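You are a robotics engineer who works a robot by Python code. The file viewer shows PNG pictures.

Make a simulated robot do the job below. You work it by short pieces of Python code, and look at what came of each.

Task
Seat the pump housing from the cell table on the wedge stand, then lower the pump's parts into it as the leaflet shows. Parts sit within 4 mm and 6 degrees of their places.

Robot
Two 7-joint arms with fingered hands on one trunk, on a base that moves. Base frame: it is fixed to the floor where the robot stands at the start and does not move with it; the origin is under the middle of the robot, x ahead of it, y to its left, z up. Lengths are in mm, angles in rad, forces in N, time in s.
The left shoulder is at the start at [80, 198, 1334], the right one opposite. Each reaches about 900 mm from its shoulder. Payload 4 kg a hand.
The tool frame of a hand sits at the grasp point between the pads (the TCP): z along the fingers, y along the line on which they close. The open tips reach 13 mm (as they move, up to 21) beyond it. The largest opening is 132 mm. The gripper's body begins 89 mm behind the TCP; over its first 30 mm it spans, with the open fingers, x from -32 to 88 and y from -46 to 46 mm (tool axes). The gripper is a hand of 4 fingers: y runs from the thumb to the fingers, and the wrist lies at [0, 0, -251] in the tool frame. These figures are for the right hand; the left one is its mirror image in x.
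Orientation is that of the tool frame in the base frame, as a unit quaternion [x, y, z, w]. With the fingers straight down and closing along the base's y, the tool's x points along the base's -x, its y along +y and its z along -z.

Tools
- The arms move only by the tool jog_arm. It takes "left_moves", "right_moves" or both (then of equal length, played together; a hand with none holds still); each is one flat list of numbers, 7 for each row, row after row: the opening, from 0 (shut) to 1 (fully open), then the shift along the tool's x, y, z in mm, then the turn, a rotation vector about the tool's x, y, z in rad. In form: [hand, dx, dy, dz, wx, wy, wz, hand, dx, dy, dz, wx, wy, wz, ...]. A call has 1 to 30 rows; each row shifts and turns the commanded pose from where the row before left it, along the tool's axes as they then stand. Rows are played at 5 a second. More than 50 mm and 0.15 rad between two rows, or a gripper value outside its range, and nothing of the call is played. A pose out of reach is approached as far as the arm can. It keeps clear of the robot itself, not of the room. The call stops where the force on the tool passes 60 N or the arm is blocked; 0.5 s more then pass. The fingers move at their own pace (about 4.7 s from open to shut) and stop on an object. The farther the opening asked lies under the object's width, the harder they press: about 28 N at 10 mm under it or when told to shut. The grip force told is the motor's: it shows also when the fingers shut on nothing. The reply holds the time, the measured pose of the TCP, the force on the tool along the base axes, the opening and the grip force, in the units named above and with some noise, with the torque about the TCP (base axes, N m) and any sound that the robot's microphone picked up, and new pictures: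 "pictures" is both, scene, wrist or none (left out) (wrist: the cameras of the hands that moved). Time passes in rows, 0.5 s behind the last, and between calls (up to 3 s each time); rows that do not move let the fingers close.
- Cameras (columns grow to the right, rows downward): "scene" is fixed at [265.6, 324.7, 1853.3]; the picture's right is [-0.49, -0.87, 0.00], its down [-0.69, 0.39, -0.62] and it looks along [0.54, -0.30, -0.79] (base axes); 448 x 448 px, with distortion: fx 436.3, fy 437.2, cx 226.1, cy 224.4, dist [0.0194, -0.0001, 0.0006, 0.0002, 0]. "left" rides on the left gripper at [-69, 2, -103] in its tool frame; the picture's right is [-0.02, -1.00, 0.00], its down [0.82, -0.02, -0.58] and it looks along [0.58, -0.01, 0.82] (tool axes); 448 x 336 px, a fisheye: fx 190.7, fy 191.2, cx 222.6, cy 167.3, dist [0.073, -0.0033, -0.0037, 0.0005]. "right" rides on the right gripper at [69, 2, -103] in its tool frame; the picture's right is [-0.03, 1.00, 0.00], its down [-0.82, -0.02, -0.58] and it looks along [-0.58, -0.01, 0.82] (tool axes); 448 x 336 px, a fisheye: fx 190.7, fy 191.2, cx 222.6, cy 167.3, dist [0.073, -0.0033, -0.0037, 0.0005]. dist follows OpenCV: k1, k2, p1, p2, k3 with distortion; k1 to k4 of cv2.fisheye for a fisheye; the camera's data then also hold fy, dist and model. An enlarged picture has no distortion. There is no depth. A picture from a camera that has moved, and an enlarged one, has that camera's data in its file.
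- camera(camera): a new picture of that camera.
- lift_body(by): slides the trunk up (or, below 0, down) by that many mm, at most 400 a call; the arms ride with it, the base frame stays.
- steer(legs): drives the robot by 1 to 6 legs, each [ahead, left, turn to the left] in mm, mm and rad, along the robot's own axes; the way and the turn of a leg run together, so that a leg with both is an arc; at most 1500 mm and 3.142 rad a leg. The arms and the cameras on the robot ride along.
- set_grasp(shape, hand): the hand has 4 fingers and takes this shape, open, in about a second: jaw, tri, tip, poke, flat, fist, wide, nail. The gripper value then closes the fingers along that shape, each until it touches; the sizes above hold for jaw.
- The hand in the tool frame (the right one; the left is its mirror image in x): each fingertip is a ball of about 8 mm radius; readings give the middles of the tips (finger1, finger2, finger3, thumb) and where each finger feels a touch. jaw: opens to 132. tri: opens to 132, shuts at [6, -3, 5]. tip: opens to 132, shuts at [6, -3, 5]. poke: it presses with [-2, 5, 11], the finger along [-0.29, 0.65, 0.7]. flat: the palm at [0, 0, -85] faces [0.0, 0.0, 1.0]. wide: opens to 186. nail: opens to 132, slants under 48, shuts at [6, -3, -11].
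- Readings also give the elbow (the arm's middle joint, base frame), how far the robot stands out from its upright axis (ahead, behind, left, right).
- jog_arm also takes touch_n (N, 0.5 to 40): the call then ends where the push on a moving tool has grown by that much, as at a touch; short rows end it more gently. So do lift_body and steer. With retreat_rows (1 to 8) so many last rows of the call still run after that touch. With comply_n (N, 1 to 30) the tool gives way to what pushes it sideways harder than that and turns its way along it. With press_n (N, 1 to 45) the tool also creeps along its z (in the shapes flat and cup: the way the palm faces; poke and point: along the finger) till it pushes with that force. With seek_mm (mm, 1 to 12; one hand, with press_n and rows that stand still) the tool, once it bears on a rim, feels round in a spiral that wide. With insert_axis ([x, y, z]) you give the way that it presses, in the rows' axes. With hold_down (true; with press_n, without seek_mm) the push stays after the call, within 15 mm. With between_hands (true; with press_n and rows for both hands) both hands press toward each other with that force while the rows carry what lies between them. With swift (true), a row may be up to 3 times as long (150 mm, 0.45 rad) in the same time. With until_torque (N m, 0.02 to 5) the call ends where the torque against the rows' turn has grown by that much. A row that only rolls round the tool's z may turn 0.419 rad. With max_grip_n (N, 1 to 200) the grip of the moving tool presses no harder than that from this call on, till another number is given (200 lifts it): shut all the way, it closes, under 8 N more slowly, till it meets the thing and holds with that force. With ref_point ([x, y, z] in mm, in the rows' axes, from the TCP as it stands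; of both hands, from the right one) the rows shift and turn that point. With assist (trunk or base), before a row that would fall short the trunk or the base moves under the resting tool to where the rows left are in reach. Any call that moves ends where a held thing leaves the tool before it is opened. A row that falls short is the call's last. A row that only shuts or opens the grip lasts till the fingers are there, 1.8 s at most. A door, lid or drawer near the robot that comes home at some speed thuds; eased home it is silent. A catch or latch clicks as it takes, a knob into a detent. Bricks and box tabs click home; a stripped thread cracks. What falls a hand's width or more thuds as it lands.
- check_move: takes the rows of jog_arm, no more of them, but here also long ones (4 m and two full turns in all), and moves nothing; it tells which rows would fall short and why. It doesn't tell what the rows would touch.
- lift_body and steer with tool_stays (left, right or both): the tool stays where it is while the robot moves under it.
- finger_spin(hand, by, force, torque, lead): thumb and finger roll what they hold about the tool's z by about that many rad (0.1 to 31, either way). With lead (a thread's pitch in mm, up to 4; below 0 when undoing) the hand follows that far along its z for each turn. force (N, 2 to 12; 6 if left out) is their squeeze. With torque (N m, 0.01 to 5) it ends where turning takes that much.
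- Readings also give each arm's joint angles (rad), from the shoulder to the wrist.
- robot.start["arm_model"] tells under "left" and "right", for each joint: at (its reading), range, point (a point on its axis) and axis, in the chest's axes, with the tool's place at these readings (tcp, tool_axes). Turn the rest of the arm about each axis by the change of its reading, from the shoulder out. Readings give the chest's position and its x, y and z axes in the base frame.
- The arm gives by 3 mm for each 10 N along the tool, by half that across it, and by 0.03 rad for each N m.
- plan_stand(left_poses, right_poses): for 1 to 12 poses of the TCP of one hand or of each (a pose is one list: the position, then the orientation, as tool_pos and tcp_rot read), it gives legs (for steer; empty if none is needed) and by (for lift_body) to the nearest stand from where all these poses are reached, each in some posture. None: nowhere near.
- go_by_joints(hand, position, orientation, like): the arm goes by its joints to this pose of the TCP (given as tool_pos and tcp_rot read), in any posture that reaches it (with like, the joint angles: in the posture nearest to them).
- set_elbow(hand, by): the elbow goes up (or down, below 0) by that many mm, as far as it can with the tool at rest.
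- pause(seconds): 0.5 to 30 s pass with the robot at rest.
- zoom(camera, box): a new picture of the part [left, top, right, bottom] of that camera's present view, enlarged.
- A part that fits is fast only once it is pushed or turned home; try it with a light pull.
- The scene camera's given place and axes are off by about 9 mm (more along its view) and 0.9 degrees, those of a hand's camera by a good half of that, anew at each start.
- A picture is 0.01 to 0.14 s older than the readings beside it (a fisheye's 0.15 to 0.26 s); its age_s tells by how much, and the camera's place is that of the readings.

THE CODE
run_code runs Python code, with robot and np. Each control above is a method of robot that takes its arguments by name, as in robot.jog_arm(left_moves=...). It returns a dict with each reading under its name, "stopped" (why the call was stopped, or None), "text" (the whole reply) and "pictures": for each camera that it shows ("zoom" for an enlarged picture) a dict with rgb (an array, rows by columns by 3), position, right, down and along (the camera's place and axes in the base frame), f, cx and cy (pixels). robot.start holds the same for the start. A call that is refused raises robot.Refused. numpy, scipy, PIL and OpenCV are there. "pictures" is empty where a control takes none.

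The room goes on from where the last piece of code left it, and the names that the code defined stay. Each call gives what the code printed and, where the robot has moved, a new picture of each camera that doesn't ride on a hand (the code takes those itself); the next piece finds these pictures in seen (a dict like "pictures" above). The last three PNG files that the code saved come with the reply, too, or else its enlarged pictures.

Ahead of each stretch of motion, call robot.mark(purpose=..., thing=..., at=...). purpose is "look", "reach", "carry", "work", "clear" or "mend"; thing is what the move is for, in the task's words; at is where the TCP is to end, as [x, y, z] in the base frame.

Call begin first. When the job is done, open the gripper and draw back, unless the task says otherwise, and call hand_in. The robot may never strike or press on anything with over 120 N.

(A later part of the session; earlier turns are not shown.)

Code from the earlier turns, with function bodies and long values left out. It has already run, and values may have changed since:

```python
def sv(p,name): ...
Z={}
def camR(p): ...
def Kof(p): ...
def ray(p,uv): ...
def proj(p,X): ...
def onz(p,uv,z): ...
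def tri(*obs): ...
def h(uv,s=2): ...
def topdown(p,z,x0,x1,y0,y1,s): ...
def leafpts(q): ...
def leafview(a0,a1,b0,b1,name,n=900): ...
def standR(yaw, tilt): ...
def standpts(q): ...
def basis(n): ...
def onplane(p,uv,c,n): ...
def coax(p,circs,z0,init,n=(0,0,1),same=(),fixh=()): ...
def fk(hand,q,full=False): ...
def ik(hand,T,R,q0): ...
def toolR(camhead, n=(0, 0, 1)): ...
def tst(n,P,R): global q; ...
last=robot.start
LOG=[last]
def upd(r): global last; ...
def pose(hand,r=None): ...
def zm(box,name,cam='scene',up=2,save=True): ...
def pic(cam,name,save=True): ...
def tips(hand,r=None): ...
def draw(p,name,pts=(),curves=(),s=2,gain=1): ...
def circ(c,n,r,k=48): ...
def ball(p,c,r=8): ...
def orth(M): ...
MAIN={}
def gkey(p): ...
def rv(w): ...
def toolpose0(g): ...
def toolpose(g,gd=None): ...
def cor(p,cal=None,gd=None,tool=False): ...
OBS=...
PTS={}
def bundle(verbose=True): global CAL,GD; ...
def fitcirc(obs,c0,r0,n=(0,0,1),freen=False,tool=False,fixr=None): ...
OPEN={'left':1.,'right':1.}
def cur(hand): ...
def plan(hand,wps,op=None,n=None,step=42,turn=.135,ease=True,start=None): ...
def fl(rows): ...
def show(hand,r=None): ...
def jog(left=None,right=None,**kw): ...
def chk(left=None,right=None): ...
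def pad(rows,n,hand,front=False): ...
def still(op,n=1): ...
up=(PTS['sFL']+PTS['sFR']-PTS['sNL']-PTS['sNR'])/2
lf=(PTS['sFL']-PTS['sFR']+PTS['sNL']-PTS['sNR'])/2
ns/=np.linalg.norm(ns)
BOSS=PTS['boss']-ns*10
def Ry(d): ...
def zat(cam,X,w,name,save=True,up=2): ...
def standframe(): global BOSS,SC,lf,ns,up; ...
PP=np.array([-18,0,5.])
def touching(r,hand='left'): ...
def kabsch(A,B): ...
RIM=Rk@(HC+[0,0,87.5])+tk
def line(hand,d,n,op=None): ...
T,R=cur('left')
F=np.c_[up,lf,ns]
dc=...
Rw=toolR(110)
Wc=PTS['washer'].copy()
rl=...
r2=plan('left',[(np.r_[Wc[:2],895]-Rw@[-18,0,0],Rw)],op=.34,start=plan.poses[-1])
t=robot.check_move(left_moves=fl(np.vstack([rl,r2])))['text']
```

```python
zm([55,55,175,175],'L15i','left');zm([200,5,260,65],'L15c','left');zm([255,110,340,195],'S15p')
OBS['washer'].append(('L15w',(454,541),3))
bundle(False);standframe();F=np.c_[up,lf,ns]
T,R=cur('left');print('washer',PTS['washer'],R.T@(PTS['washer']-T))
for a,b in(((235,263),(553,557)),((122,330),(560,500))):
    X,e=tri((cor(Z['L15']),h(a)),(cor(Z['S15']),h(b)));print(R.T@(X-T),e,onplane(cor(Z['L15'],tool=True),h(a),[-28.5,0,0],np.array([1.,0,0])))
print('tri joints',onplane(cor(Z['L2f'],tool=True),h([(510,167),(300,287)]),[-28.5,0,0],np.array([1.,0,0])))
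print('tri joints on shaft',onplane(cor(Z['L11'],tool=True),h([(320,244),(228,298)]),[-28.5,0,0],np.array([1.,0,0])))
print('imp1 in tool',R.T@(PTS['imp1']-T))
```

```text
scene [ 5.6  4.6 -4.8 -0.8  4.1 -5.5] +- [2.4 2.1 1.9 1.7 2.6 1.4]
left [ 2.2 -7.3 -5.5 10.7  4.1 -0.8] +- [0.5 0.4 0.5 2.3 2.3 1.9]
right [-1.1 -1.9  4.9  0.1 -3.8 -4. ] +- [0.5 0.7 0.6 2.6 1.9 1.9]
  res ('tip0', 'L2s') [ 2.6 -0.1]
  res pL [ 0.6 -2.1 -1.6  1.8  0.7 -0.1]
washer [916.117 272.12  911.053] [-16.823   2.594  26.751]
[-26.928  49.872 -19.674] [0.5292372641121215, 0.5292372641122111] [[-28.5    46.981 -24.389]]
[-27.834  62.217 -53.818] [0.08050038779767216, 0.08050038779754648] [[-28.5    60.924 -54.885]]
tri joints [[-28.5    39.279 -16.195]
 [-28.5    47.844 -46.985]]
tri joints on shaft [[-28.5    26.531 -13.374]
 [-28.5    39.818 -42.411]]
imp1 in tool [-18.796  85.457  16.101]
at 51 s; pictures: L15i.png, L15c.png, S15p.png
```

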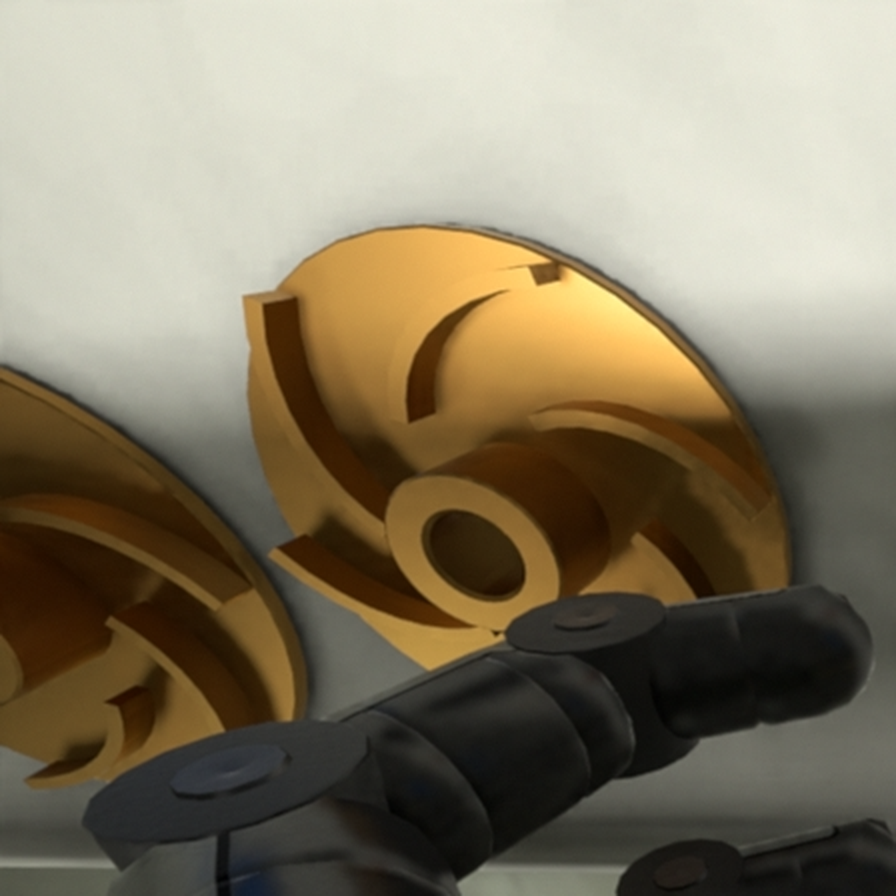

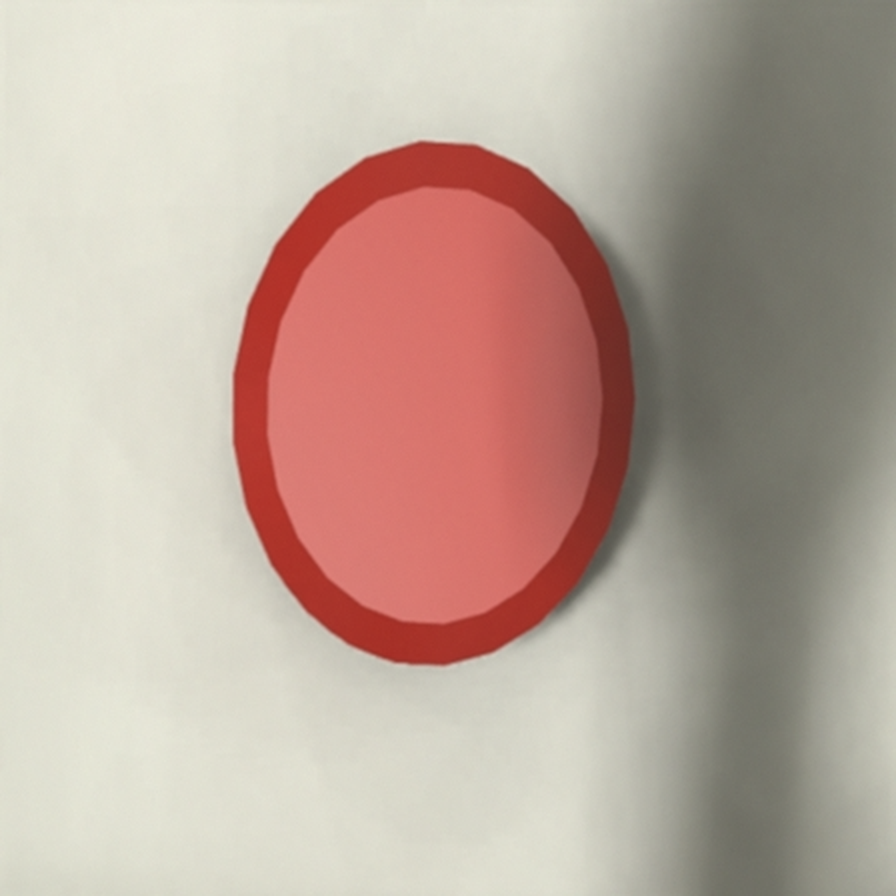

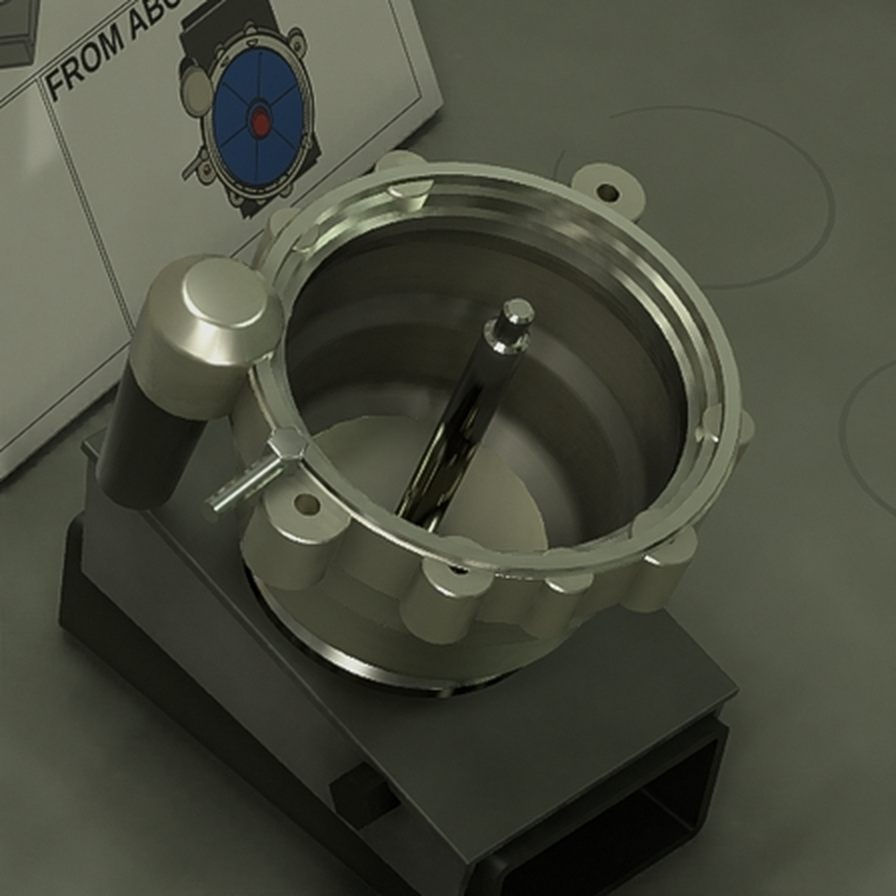

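```python
OBS['imp1'].append(('L15i',(473,555),2));OBS['cap'].append(('L15c',(435,412),4));OBS['tipA'].append(('S15p',(517,310),2))
bundle(False);standframe();F=np.c_[up,lf,ns];print((PTS['tipA']-BOSS)@F,(RIM-BOSS)@F,PTS['imp1'],PTS['cap'])
T,R=cur('left');Wc=PTS['washer'].copy()
print('vane rel washer',(onz(cor(Z['L15i']),h([(755,518),(650,435),(535,420),(640,540),(700,595)]),912)-Wc)@R)
print('vane rel washer',(onz(cor(Z['S15']),h([(598,650),(650,770),(777,582),(682,690)]),912)-Wc)@R)
```

```text
scene [ 5.8  5.1 -4.7 -1.4  4.5 -5.4] +- [2.4 2.1 1.9 1.7 2.5 1.4]
left [ 2.1 -7.3 -5.7 11.   4.1 -1.4] +- [0.4 0.4 0.5 2.2 2.3 1.8]
right [-1.1 -1.9  5.   0.4 -3.8 -4.1] +- [0.5 0.7 0.6 2.6 1.9 1.9]
  res ('tip0', 'L2s') [ 2.7 -0. ]
  res pL [ 0.6 -2.1 -1.6  1.8  0.7 -0.2]
[  0.512   3.329 110.33 ] [-0.157  1.875 89.207] [837.323 246.364 921.952] [908.454 333.973 919.066]
vane rel washer [[ -5.696  44.846  -0.969]
 [-17.445  57.444  -0.942]
 [-19.088  73.324  -0.857]
 [ -1.814  63.394  -0.847]
 [  7.035  56.371  -0.853]]
vane rel washer [[ -6.47   43.771  -0.978]
 [-18.407  73.071  -0.856]
 [ 28.861  59.657  -0.749]
 [ -1.545  64.016  -0.842]]
at 51 s; pictures: none, as the robot has not moved
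```

```python
PN=np.array([-18.2,0,-11.2]);Rw=toolR(120)
robot.mark(purpose='reach',thing='white washer',at=fl(np.r_[Wc[:2],913]-Rw@PN))
jog(plan('left',[(np.r_[Wc[:2],918]-Rw@PN,Rw)],op=.31,step=11))
T,R=cur('left');zm([140,40,280,180],'L16w','left');print(R.T@(Wc-T));zat('scene',Wc+[0,0,15],75,'S16');
```

```text
left t 52.1 stop None [925.6 256.2 907.4] z [-0.002  0.001 -1.   ] xh -60.0 F [-0.7, -0.4, 0.4] M [0.01, -0.01, -0.01] w 41.3 g 0.1 
  tips [[-17.8, 28.2, -11.1], [18.8, 28.7, -10.7], [17.7, -28.3, -10.9], [-17.6, -28.7, -10.1]] q [0.595, 0.63, 0.202, 0.803, 0.66, -2.002, -2.374] chest [306.1, -150.7, 1398.7]
  | left joints allow a turn about the tool's z of: [0.524, -5.411]
[-18.807  -0.051  -3.382]
at 52 s; pictures: scene, L16w.png, S16.png
```

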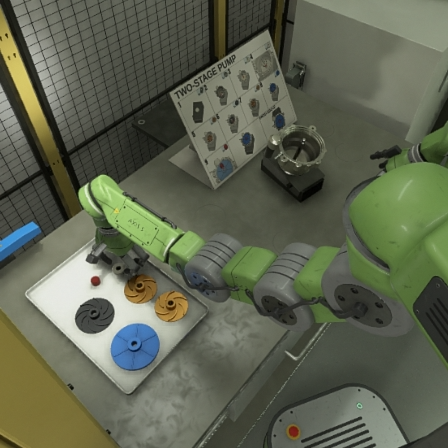

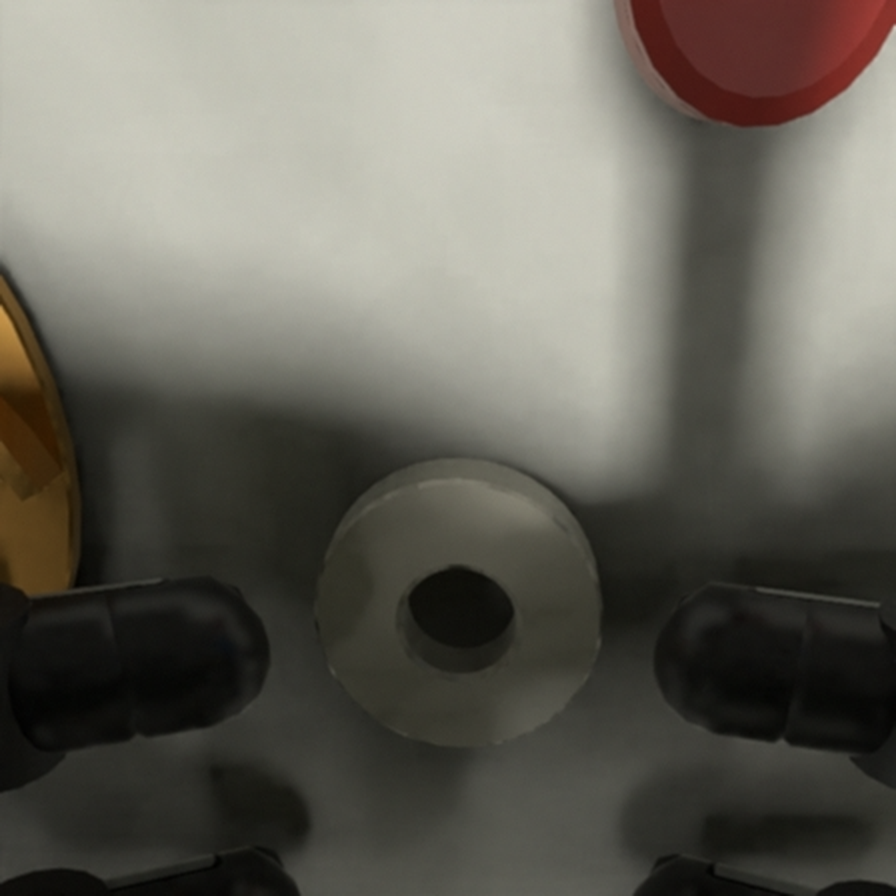

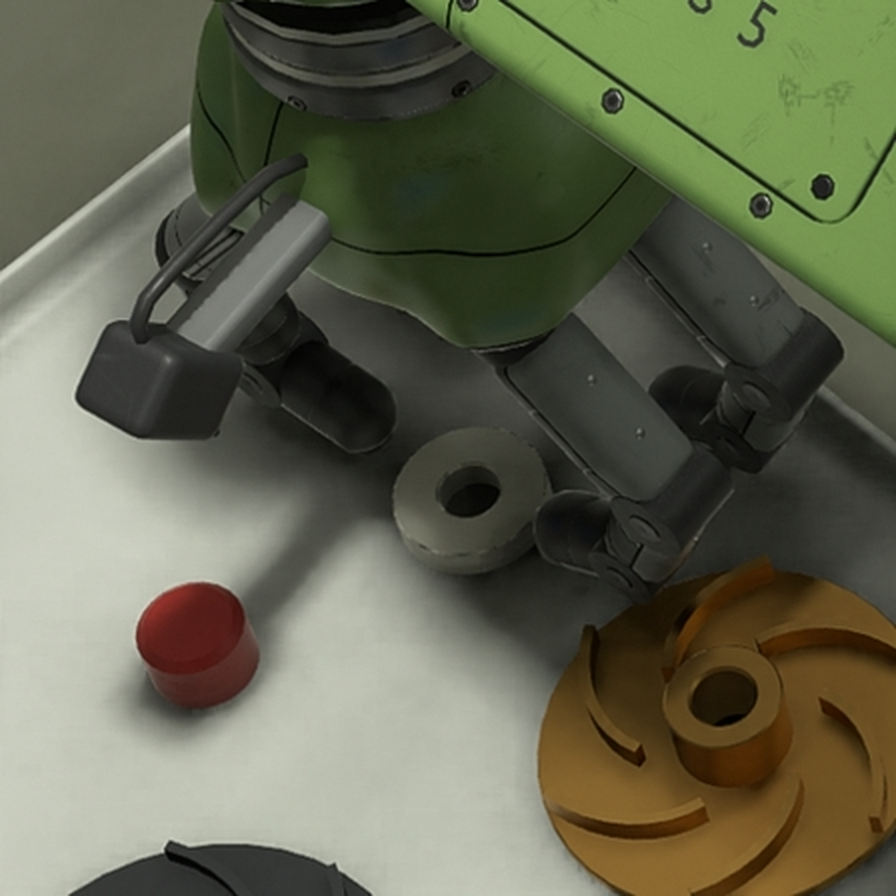

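```python
print(fitcirc([('L16w',[(458,478),(317,612),(460,746),(601,612)])],[-18,0,-3],16,tool=True,fixr=15.9))
rows=still(.31,4);rows[0,1]=-.5
jog(rows,press_n=3)
T,R=cur('left');print(T)
```

```text
(array([-18.509,   0.428,  -2.718]), np.float64(15.899962224909043), array([0., 0., 1.]), np.float64(0.1316310244718757))
left t 53.3 stop None [924.7 256.5 902.2] z [-0.002  0.001 -1.   ] xh -60.2 F [-0.3, -0.3, 0.7] M [-0.01, -0.01, 0.01] w 41.3 g 0.0 
  tips [[-17.8, 28.2, -11.1], [18.8, 28.7, -10.7], [17.7, -28.3, -10.9], [-17.6, -28.7, -10.1]] q [0.597, 0.635, 0.19, 0.794, 0.649, -1.979, -2.388] chest [306.1, -150.7, 1398.7]
  | left_mean force: [0.18, 0.12, -0.43]
  | right_mean force: [0.29, -0.01, 0.22]
  | left joints allow a turn about the tool's z of: [0.524, -5.411]
[924.822 256.12  902.209]
at 53 s; pictures: scene
```

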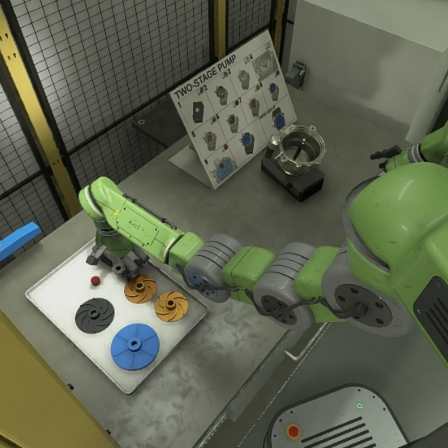

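```python
jog(still(.31,4),press_n=3)
T,R=cur('left');print(T)
```

```text
left t 54.4 stop None [925.6 256.4 901.3] z [ 0. -0. -1.] xh -60.2 F [-0.8, -0.4, 3.0] M [-0.03, 0.01, -0.02] w 41.5 g 0.0 
  tips [[-17.8, 28.2, -11.1], [17.8, 27.8, -11.0], [18.1, -27.9, -10.9], [-18.4, -27.3, -10.9]] q [0.597, 0.635, 0.188, 0.792, 0.646, -1.974, -2.391] chest [305.8, -151.0, 1398.7]
  | left_mean force: [0.02, -0.03, 2.34]
  | left_touch: [-, [19.2, 24.3, -3.1], [20.0, -24.4, -2.9], [-18.2, -28.1, -2.9]]
  | right_mean force: [0.1, 0.05, -0.26]
  | left joints allow a turn about the tool's z of: [0.524, -5.411]
[925.338 256.277 901.228]
at 54 s; pictures: scene
```

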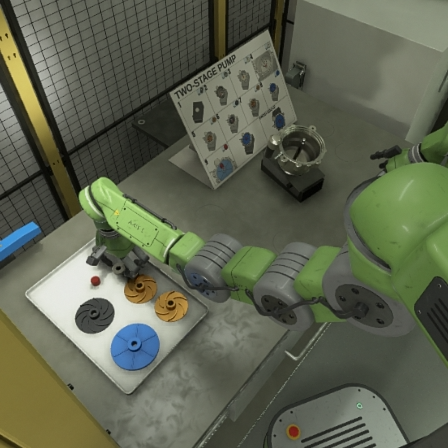

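```python
jog(still(0,2),press_n=3,max_grip_n=5)
T,R=cur('left');zm([140,40,280,180],'L17w','left');zat('scene',Wc+[0,0,15],75,'S17');
```

```text
left t 56.7 stop None [926.1 256.9 900.7] z [-0.002  0.004 -1.   ] xh -60.2 F [1.2, -0.1, 3.0] M [0.1, 0.02, -0.02] w 13.5 g 5.4 
  tips [[-18.0, 21.8, -11.0], [17.5, 6.1, -11.8], [18.4, -6.4, -10.7], [-18.1, -19.8, -11.3]] q [0.595, 0.639, 0.185, 0.789, 0.642, -1.969, -2.393] chest [307.6, -150.5, 1398.2]
  | left_mean force: [0.03, -0.07, 3.24]
  | left_touch: [[-19.0, 16.9, -10.5], -, -, [-18.3, -15.3, -9.1]]
  | right_mean force: [0.37, 0.16, 0.07]
  | left joints allow a turn about the tool's z of: [0.524, -5.411]
at 57 s; pictures: scene, L17w.png, S17.png
```

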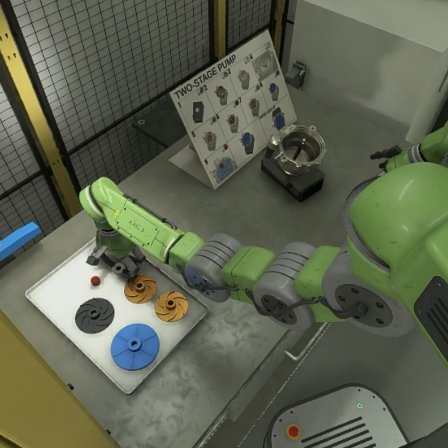

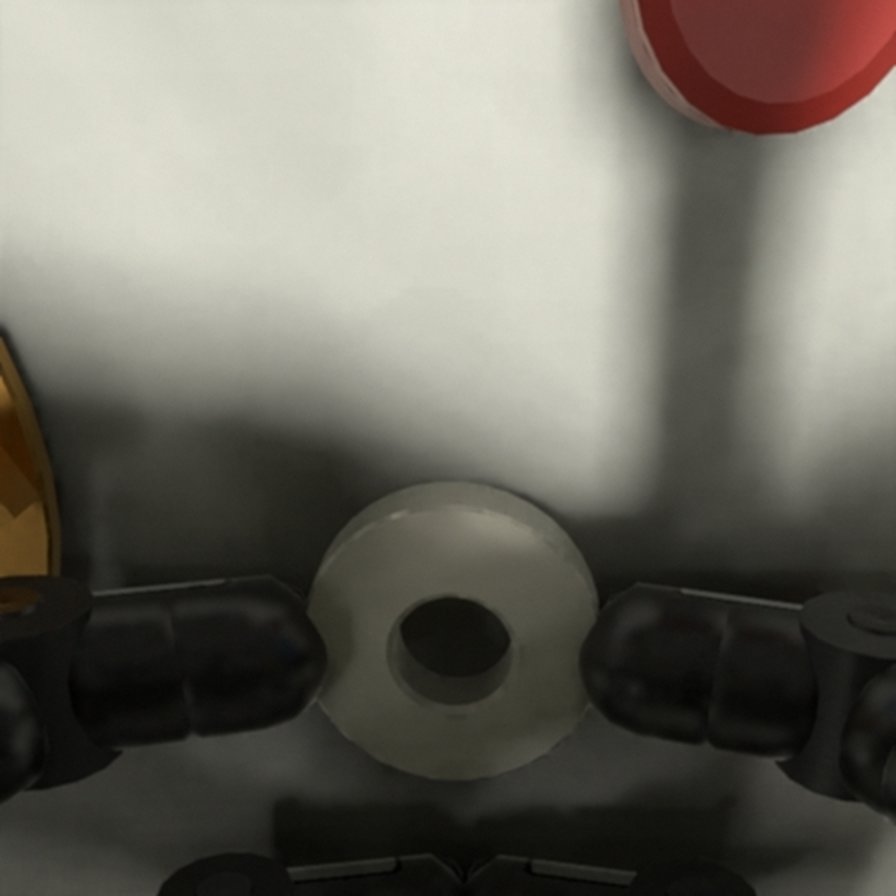

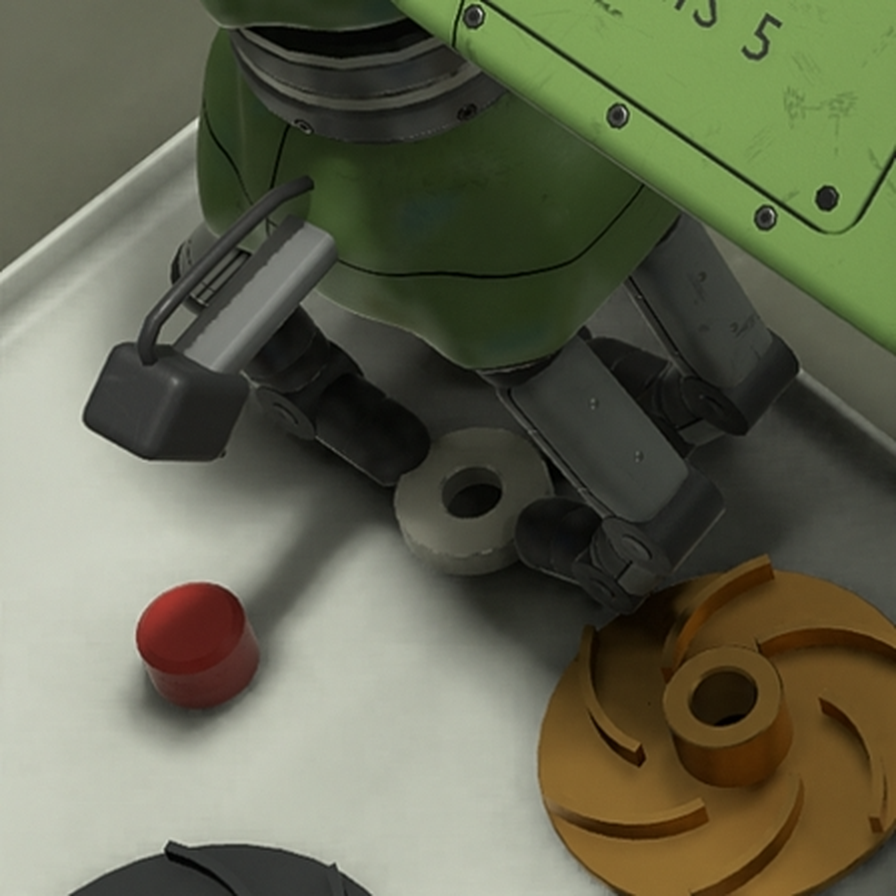

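```python
TIP=PTS['tipA'].copy();Rwp=toolR(99,ns)
robot.mark(purpose='carry',thing='white washer',at=fl(TIP-ns*35-Rwp@PN))
jog(line('left',[0,0,24],3))
T,R=cur('left');zm([140,40,280,180],'L18w','left');zat('scene',Wc+[0,0,30],75,'S18');
```

```text
left t 58.3 stop None [926.5 255.1 923. ] z [-0.002  0.001 -1.   ] xh -60.2 F [0.9, 0.2, 0.9] M [-0.01, -0.01, -0.02] w 12.4 g 5.1 
  tips [[-18.0, 21.8, -11.0], [18.0, 5.3, -11.4], [18.4, -6.4, -10.7], [-18.2, -19.9, -10.4]] q [0.593, 0.607, 0.251, 0.824, 0.698, -2.072, -2.335] chest [307.9, -150.1, 1398.2]
  | left_touch: [[-19.0, 16.4, -11.5], -, -, [-18.1, -14.3, -10.6]]
  | left joints allow a turn about the tool's z of: [0.698, -5.411]
at 58 s; pictures: scene, L18w.png, S18.png
```

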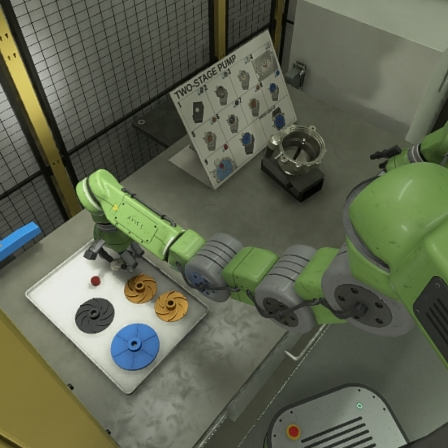

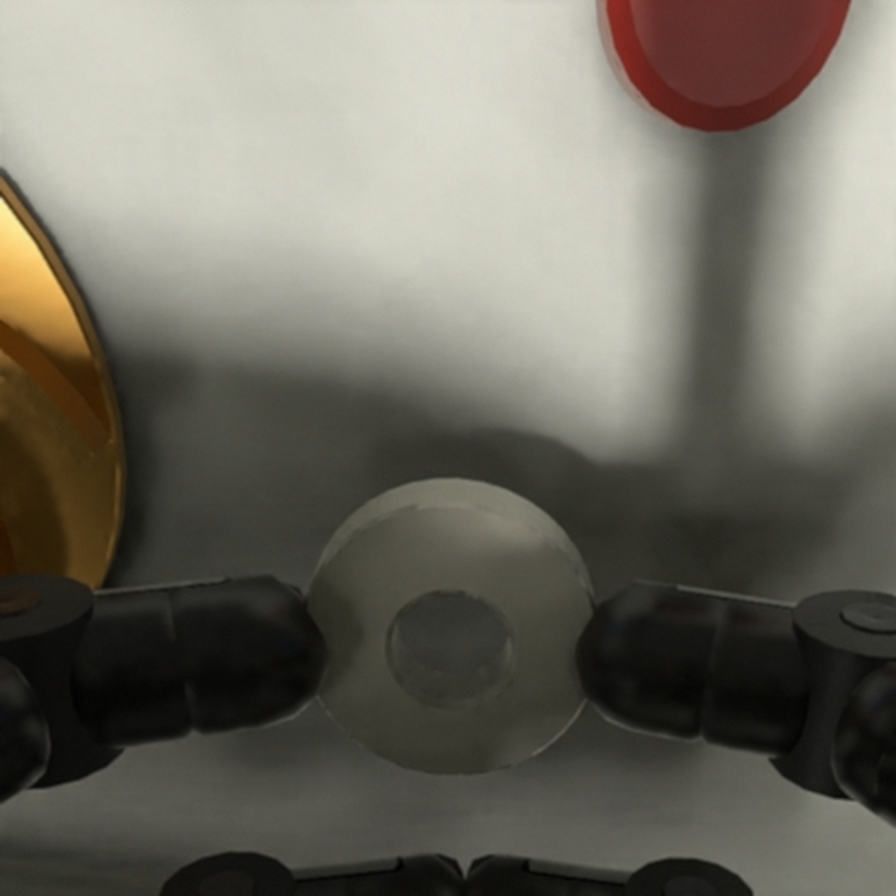

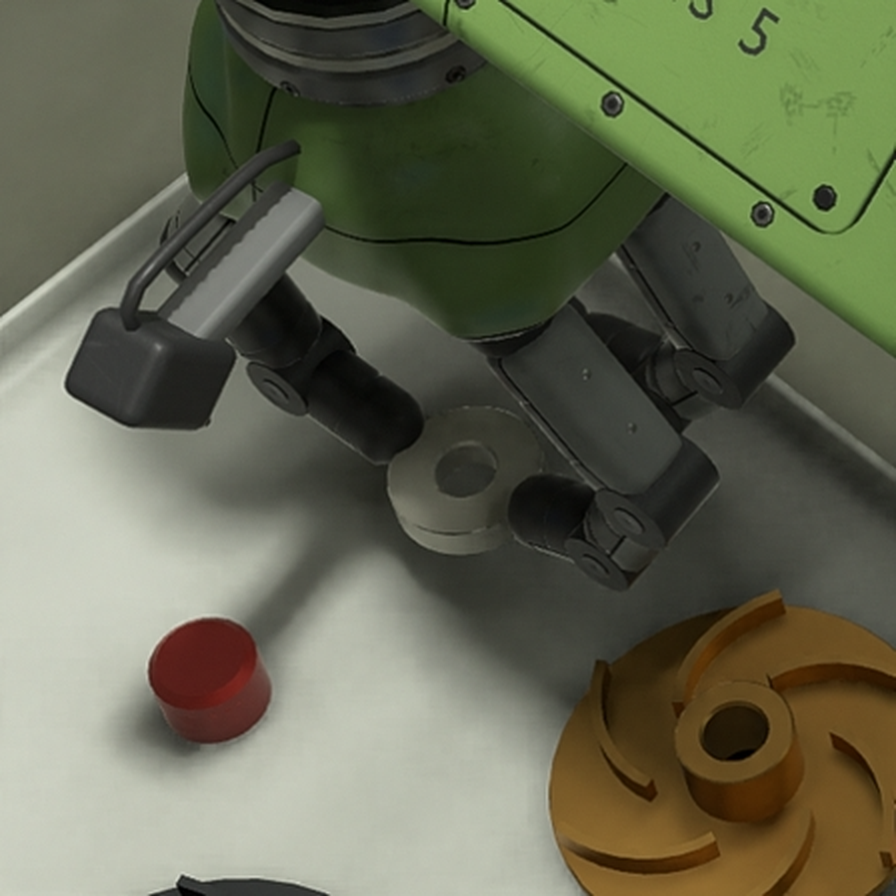

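```python
wc=fitcirc([('L18w',[(450,503),(450,773),(345,545),(555,545),(330,712),(575,712),(385,762),(520,760)])],[-18,0,-9],16,tool=True,fixr=15.9);print(wc);HW=wc[0]
Rm_=toolR(110,ns+[0,0,1])
rl=plan('left',[(T+[0,-45,45],None),(np.array([935,-20,1075])-Rm_@HW,Rm_),(TIP+ns*42+lf*60-Rwp@HW,Rwp),(TIP+ns*19-Rwp@HW,Rwp)],step=36)
t=robot.check_move(left_moves=fl(rl))['text'];print(len(rl),t)
if t.startswith('every'):
    jog(rl);T,R=cur('left');zm([165,70,255,160],'L19w','left');cur('right');zm([195,225,255,285],'R19t','right');print((T+R@HW-TIP)@F)
```

```text
(array([-17.556,   1.177,  -7.684]), np.float64(15.899632253601679), array([0., 0., 1.]), np.float64(0.5134198804838501))
17 every row is in reach
left fingertips at the last pose, as now bent (base frame): [[916.0, -294.0, 1091.0], [937.0, -328.0, 1094.0], [949.0, -326.0, 1097.0], [957.0, -288.0, 1099.0]]
left t 62.2 stop None [ 940.5 -311.3 1084.2] z [ 0.223  0.035 -0.974] xh -80.9 F [0.2, -0.4, -0.3] M [-0.02, 0.0, 0.04] w 12.4 g 4.9 
  tips [[-18.0, 21.8, -11.0], [18.0, 5.3, -11.4], [18.4, -6.4, -10.7], [-18.2, -19.9, -10.4]] q [-0.466, 0.745, 0.473, 0.735, 0.634, -2.239, -1.587] chest [307.8, -153.5, 1398.8]
  | left_touch: [[-19.9, 16.6, -10.6], -, -, [-18.0, -13.6, -9.5]]
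  | left joints allow a turn about the tool's z of: [1.396, -4.712]
[-2.382 -3.325 17.645]
at 62 s; pictures: scene, L19w.png, R19t.png
```

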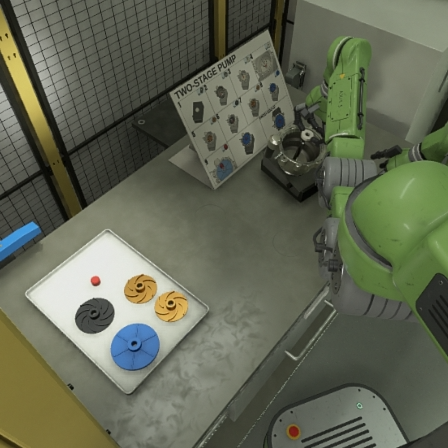

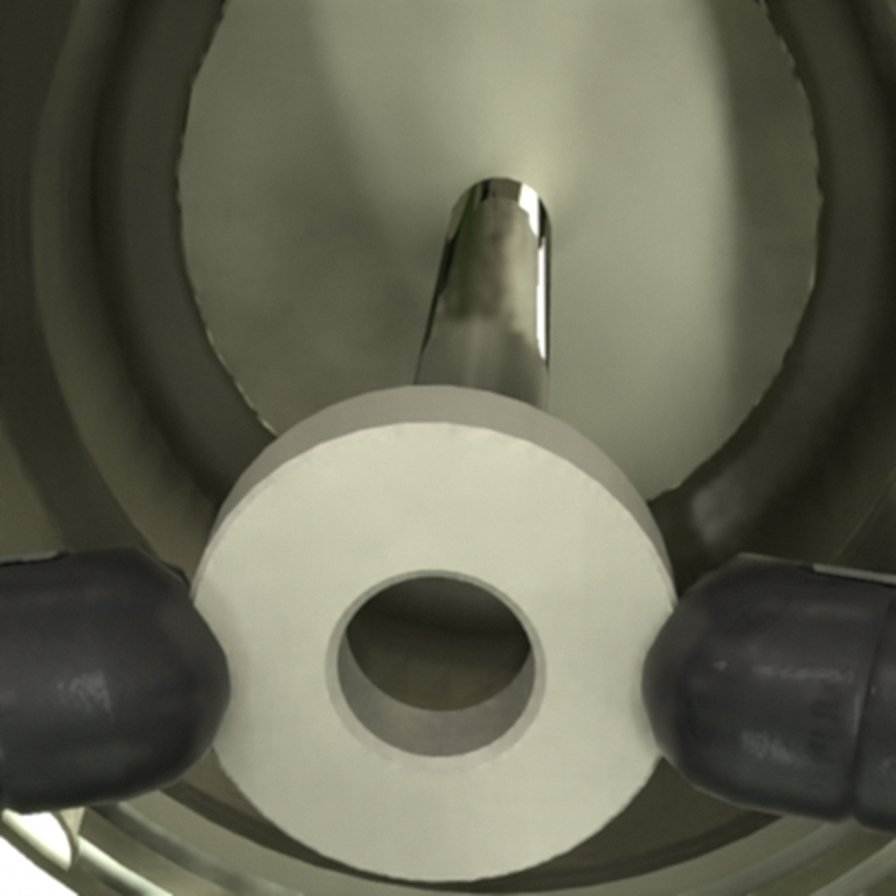

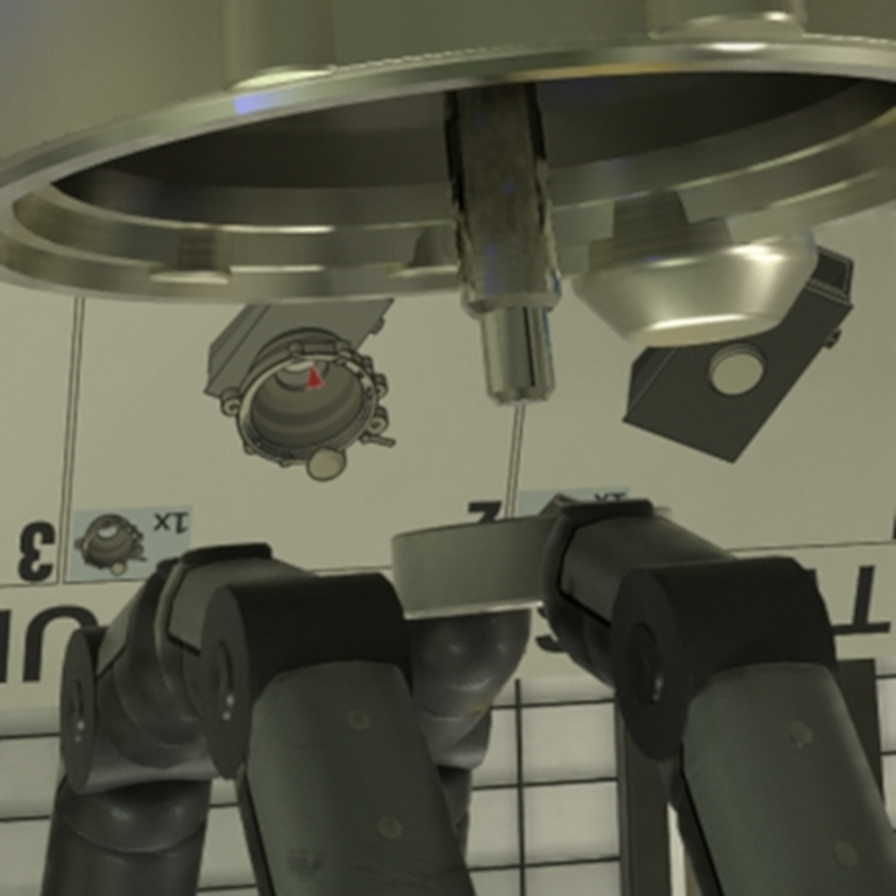

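```python
wc=fitcirc([('L19w',[(436,422),(436,881),(300,464),(570,464),(225,535),(645,535),(260,812),(615,815),(340,864),(540,863)])],[-18,0,-9],16,tool=True,fixr=15.9,freen=True);print(wc)
wc0=fitcirc([('L19w',[(436,422),(436,881),(300,464),(570,464),(225,535),(645,535),(260,812),(615,815),(340,864),(540,863)])],[-18,0,-9],16,tool=True,fixr=15.9);print(wc0)
pt=cor(Z['L19w'],tool=True)
for z in(-8,-10,-12):
    P=onplane(pt,h([(436,576),(337,666),(436,757),(535,666)]),[0,0,z],np.array([0,0,1.]));print(z,(P[0]+P[2])[0]/2,(P[1]+P[3])[1]/2,np.linalg.norm(P[1]-P[3])/2,np.linalg.norm(P[0]-P[2])/2)
def anchored(k,X,uv):
    p=cor(Z[k]);d=ray(p,h(uv));e=X-p['position'];p['position']=p['position']+(e-d*(e@d));return p
def shaftanchor(k,uv,hh):
    # shift camera sideways so that the shaft axis passes through pixel uv
    p=cor(Z[k]);d=ray(p,h(uv));n=np.cross(d,ns);n/=np.linalg.norm(n);sh=n*((TIP-p['position'])@n);p['position']=p['position']+sh;print('shift',sh@F);return p
pr=anchored('R19t',TIP,(521,403));pl=shaftanchor('L19w',(482.5,394),0);shaftanchor('L19w',(499.5,220),0)
def solve(pl,uvl,pr,uvr,r):
    # point on left ray whose axis line (along ns) is r beside the right ray
    d=ray(pl,h(uvl));e=ray(pr,h(uvr));n=np.cross(ns,e);n/=np.linalg.norm(n)
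    t=(r-(pl['position']-pr['position'])@n)/(d@n);return pl['position']+t*d
X=solve(pl,(436,664),pr,(397,577),15.9);print((X-TIP)@F,R.T@(X-T))
print((onplane(pr,h([(391,538),(402,617),(520,518),(525,608)]),TIP,ray(pr,h((521,403))))-TIP)@F)
```

```text
(array([-17.389,   0.859,  -7.203]), np.float64(15.899953043200554), array([0.043, 0.062, 0.997]), np.float64(0.1701581441602258))
(array([-17.973,   0.901,  -8.644]), np.float64(15.8996876613824), array([0., 0., 1.]), np.float64(0.3104177302645095))
-8 -17.919186108116985 1.0424285804936706 6.363212593571692 6.386510739688518
-10 -18.892846198792835 0.9117475723387432 6.237165133375758 6.260001771708249
-12 -19.866506289468685 0.7810665641838139 6.111117673179822 6.13349280372798
shift [ 0.706 -0.07  -0.   ]
shift [ 0.708 -0.07   0.   ]
[-1.287 -0.563 22.272] [-20.317   0.057 -12.306]
[[  7.903 -14.381  12.154]
 [  8.453 -13.621  20.011]
 [  1.736  -0.91   11.634]
 [  2.791  -1.01   20.504]]
at 62 s; pictures: none, as the robot has not moved
```

```python
jog(np.vstack([line('left',F@[1.8,1.3,-7],2),line('left',F@[0,0,-11],3)]))
T,R=cur('left');zm([165,70,255,160],'L20w','left');cur('right');zm([195,225,255,285],'R20t','right');print((T+R@HW-TIP)@F)
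```

```text
left t 64.4 stop None [ 949.7 -306.9 1066.6] z [ 0.224  0.034 -0.974] xh -80.8 F [-0.2, -0.1, -1.1] M [-0.03, -0.03, 0.03] w 12.3 g 4.5 
  tips [[-17.6, 22.3, -10.2], [18.0, 5.3, -11.4], [18.4, -6.4, -10.7], [-17.9, -19.5, -11.1]] q [-0.452, 0.752, 0.429, 0.735, 0.595, -2.171, -1.635] chest [307.6, -153.4, 1398.8]
  | left_touch: [[-19.4, 17.6, -9.8], -, -, [-18.1, -14.9, -10.4]]
  | left joints allow a turn about the tool's z of: [1.396, -4.712]
[ 3.005 -0.122 -1.214]
at 64 s; pictures: scene, L20w.png, R20t.png
```

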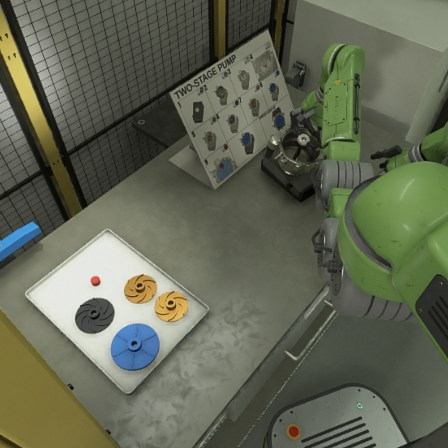

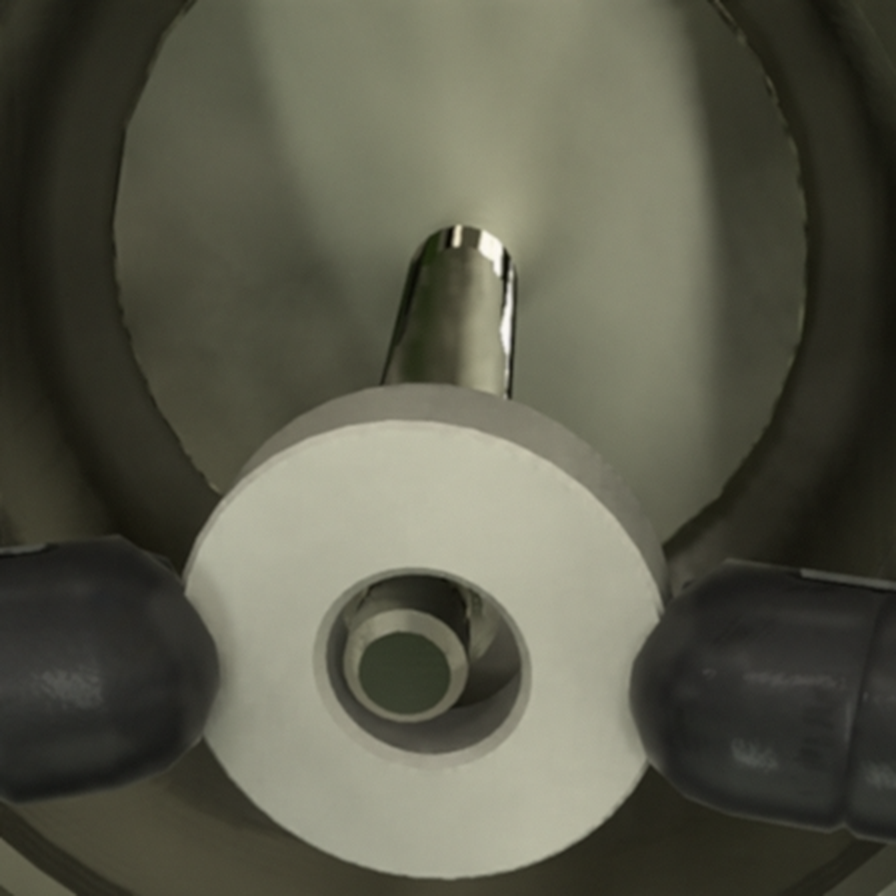

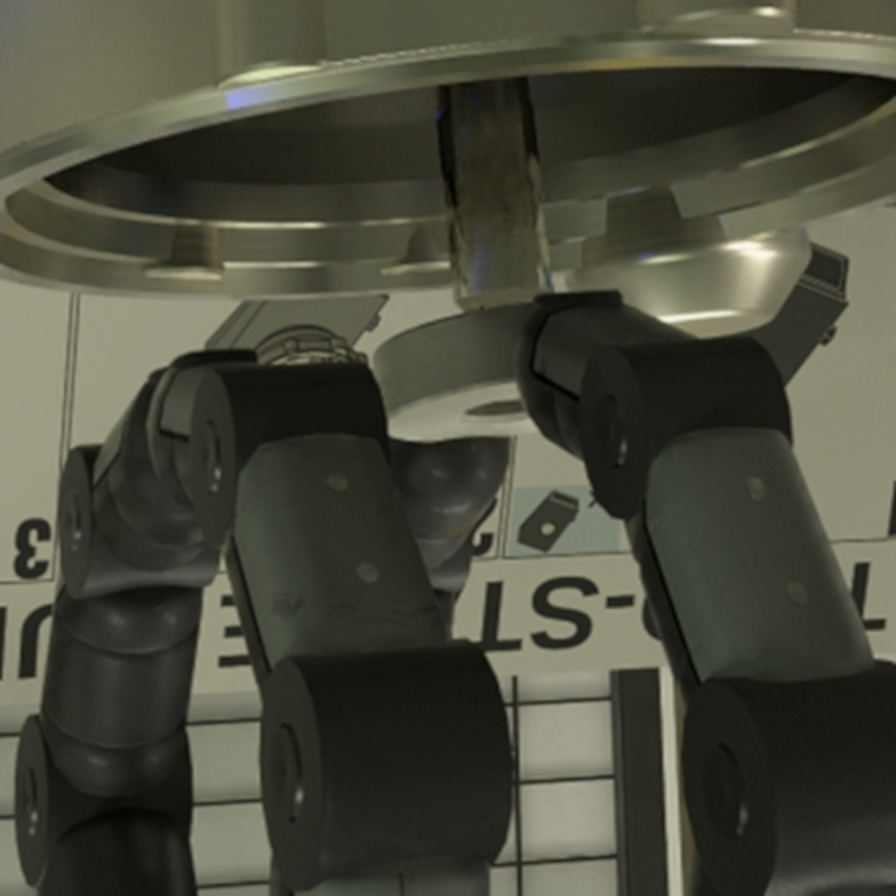

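```python
p1=robot.camera(camera='left')['pictures']['left'];print(p1['position'],MAIN[('left',last['t'])]['position'],MAIN[('left',62.2)]['position'])
zm([165,70,255,160],'L20b','left');zm([195,225,255,285],'R20b','right');
for r in LOG[-2:]:
    Tq,Rq=fk('left',r['left_joint angles']);print(np.array(r['chest position'])+np.array(r['chest axes']).T@Tq,r['left_tool_pos'],r['chest axes'],r['robot x, y, heading'],r['right_tool_pos'])
```

```text
[ 912.1 -242.2 1166.7] [ 912.1 -242.2 1166.7] [ 903.8 -247.3 1183.6]
[ 940.748 -312.126 1085.693] [940.5, -311.3, 1084.2] [[0.9844, -0.1762, -0.0029], [0.1762, 0.9844, 0.001], [0.0026, -0.0015, 1.0]] [304.6, -148.7, -0.177] [782.2, -395.8, 1002.3]
[ 948.211 -307.435 1069.48 ] [949.7, -306.9, 1066.6] [[0.9844, -0.1762, -0.0027], [0.1762, 0.9844, 0.0009], [0.0025, -0.0013, 1.0]] [304.6, -148.7, -0.177] [782.2, -395.8, 1002.2]
at 64 s; pictures: L20b.png, R20b.png
```

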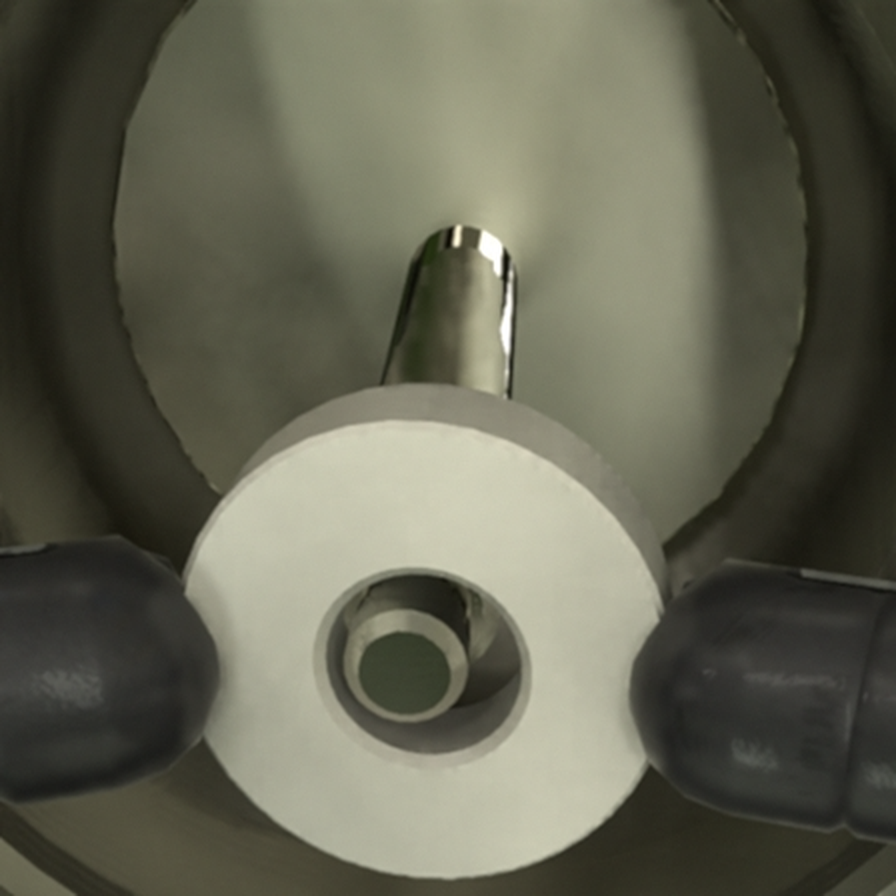

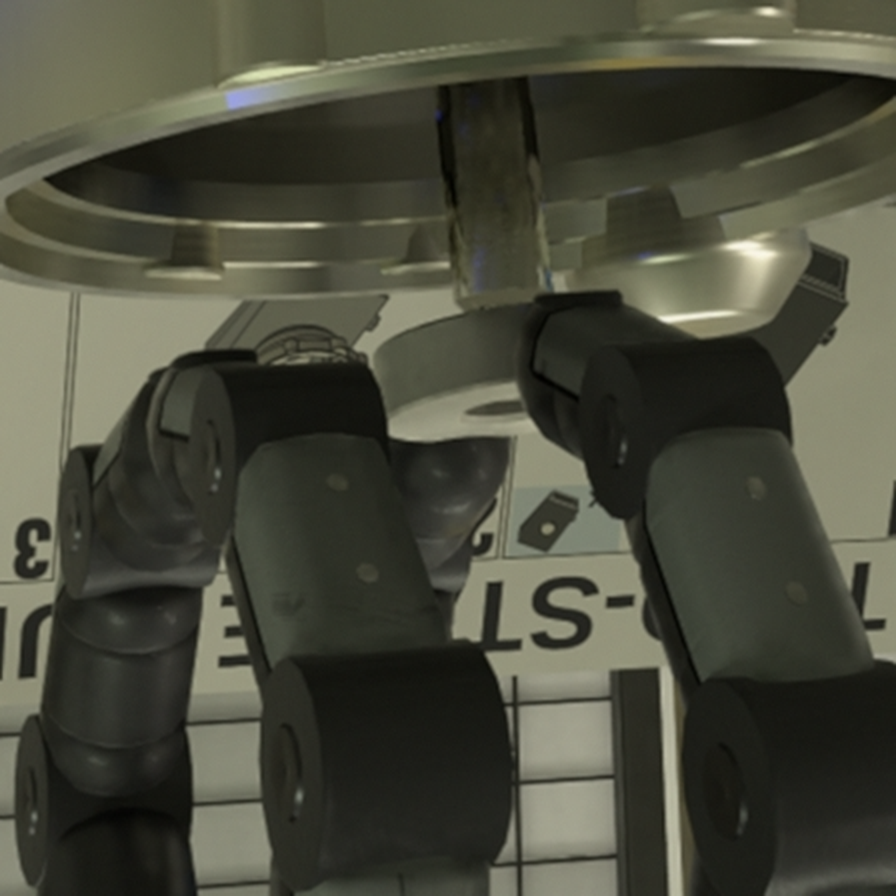

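```python
jog(np.vstack([line('left',F@[-2.0,-.6,-.5],2),line('left',F@[0,0,-8],4)]))
T,R=cur('left');zm([165,70,255,160],'L21w','left');cur('right');zm([195,215,255,275],'R21t','right');print((T+R@HW-TIP)@F)
```

```text
left t 65.9 stop None [ 947.4 -308.1 1058.4] z [ 0.224  0.034 -0.974] xh -80.8 F [-0.7, -0.2, -0.3] M [0.01, 0.0, 0.04] w 12.3 g 5.4 
  tips [[-18.2, 22.6, -11.0], [18.0, 5.3, -11.4], [18.4, -6.4, -10.7], [-18.2, -19.4, -11.4]] q [-0.452, 0.752, 0.414, 0.731, 0.579, -2.145, -1.648] chest [307.3, -153.5, 1398.8]
  | left_touch: [[-19.3, 15.7, -11.0], -, -, [-18.4, -14.1, -10.0]]
  | left joints allow a turn about the tool's z of: [1.396, -4.712]
[ 0.05  -1.29  -8.504]
at 66 s; pictures: scene, L21w.png, R21t.png
```

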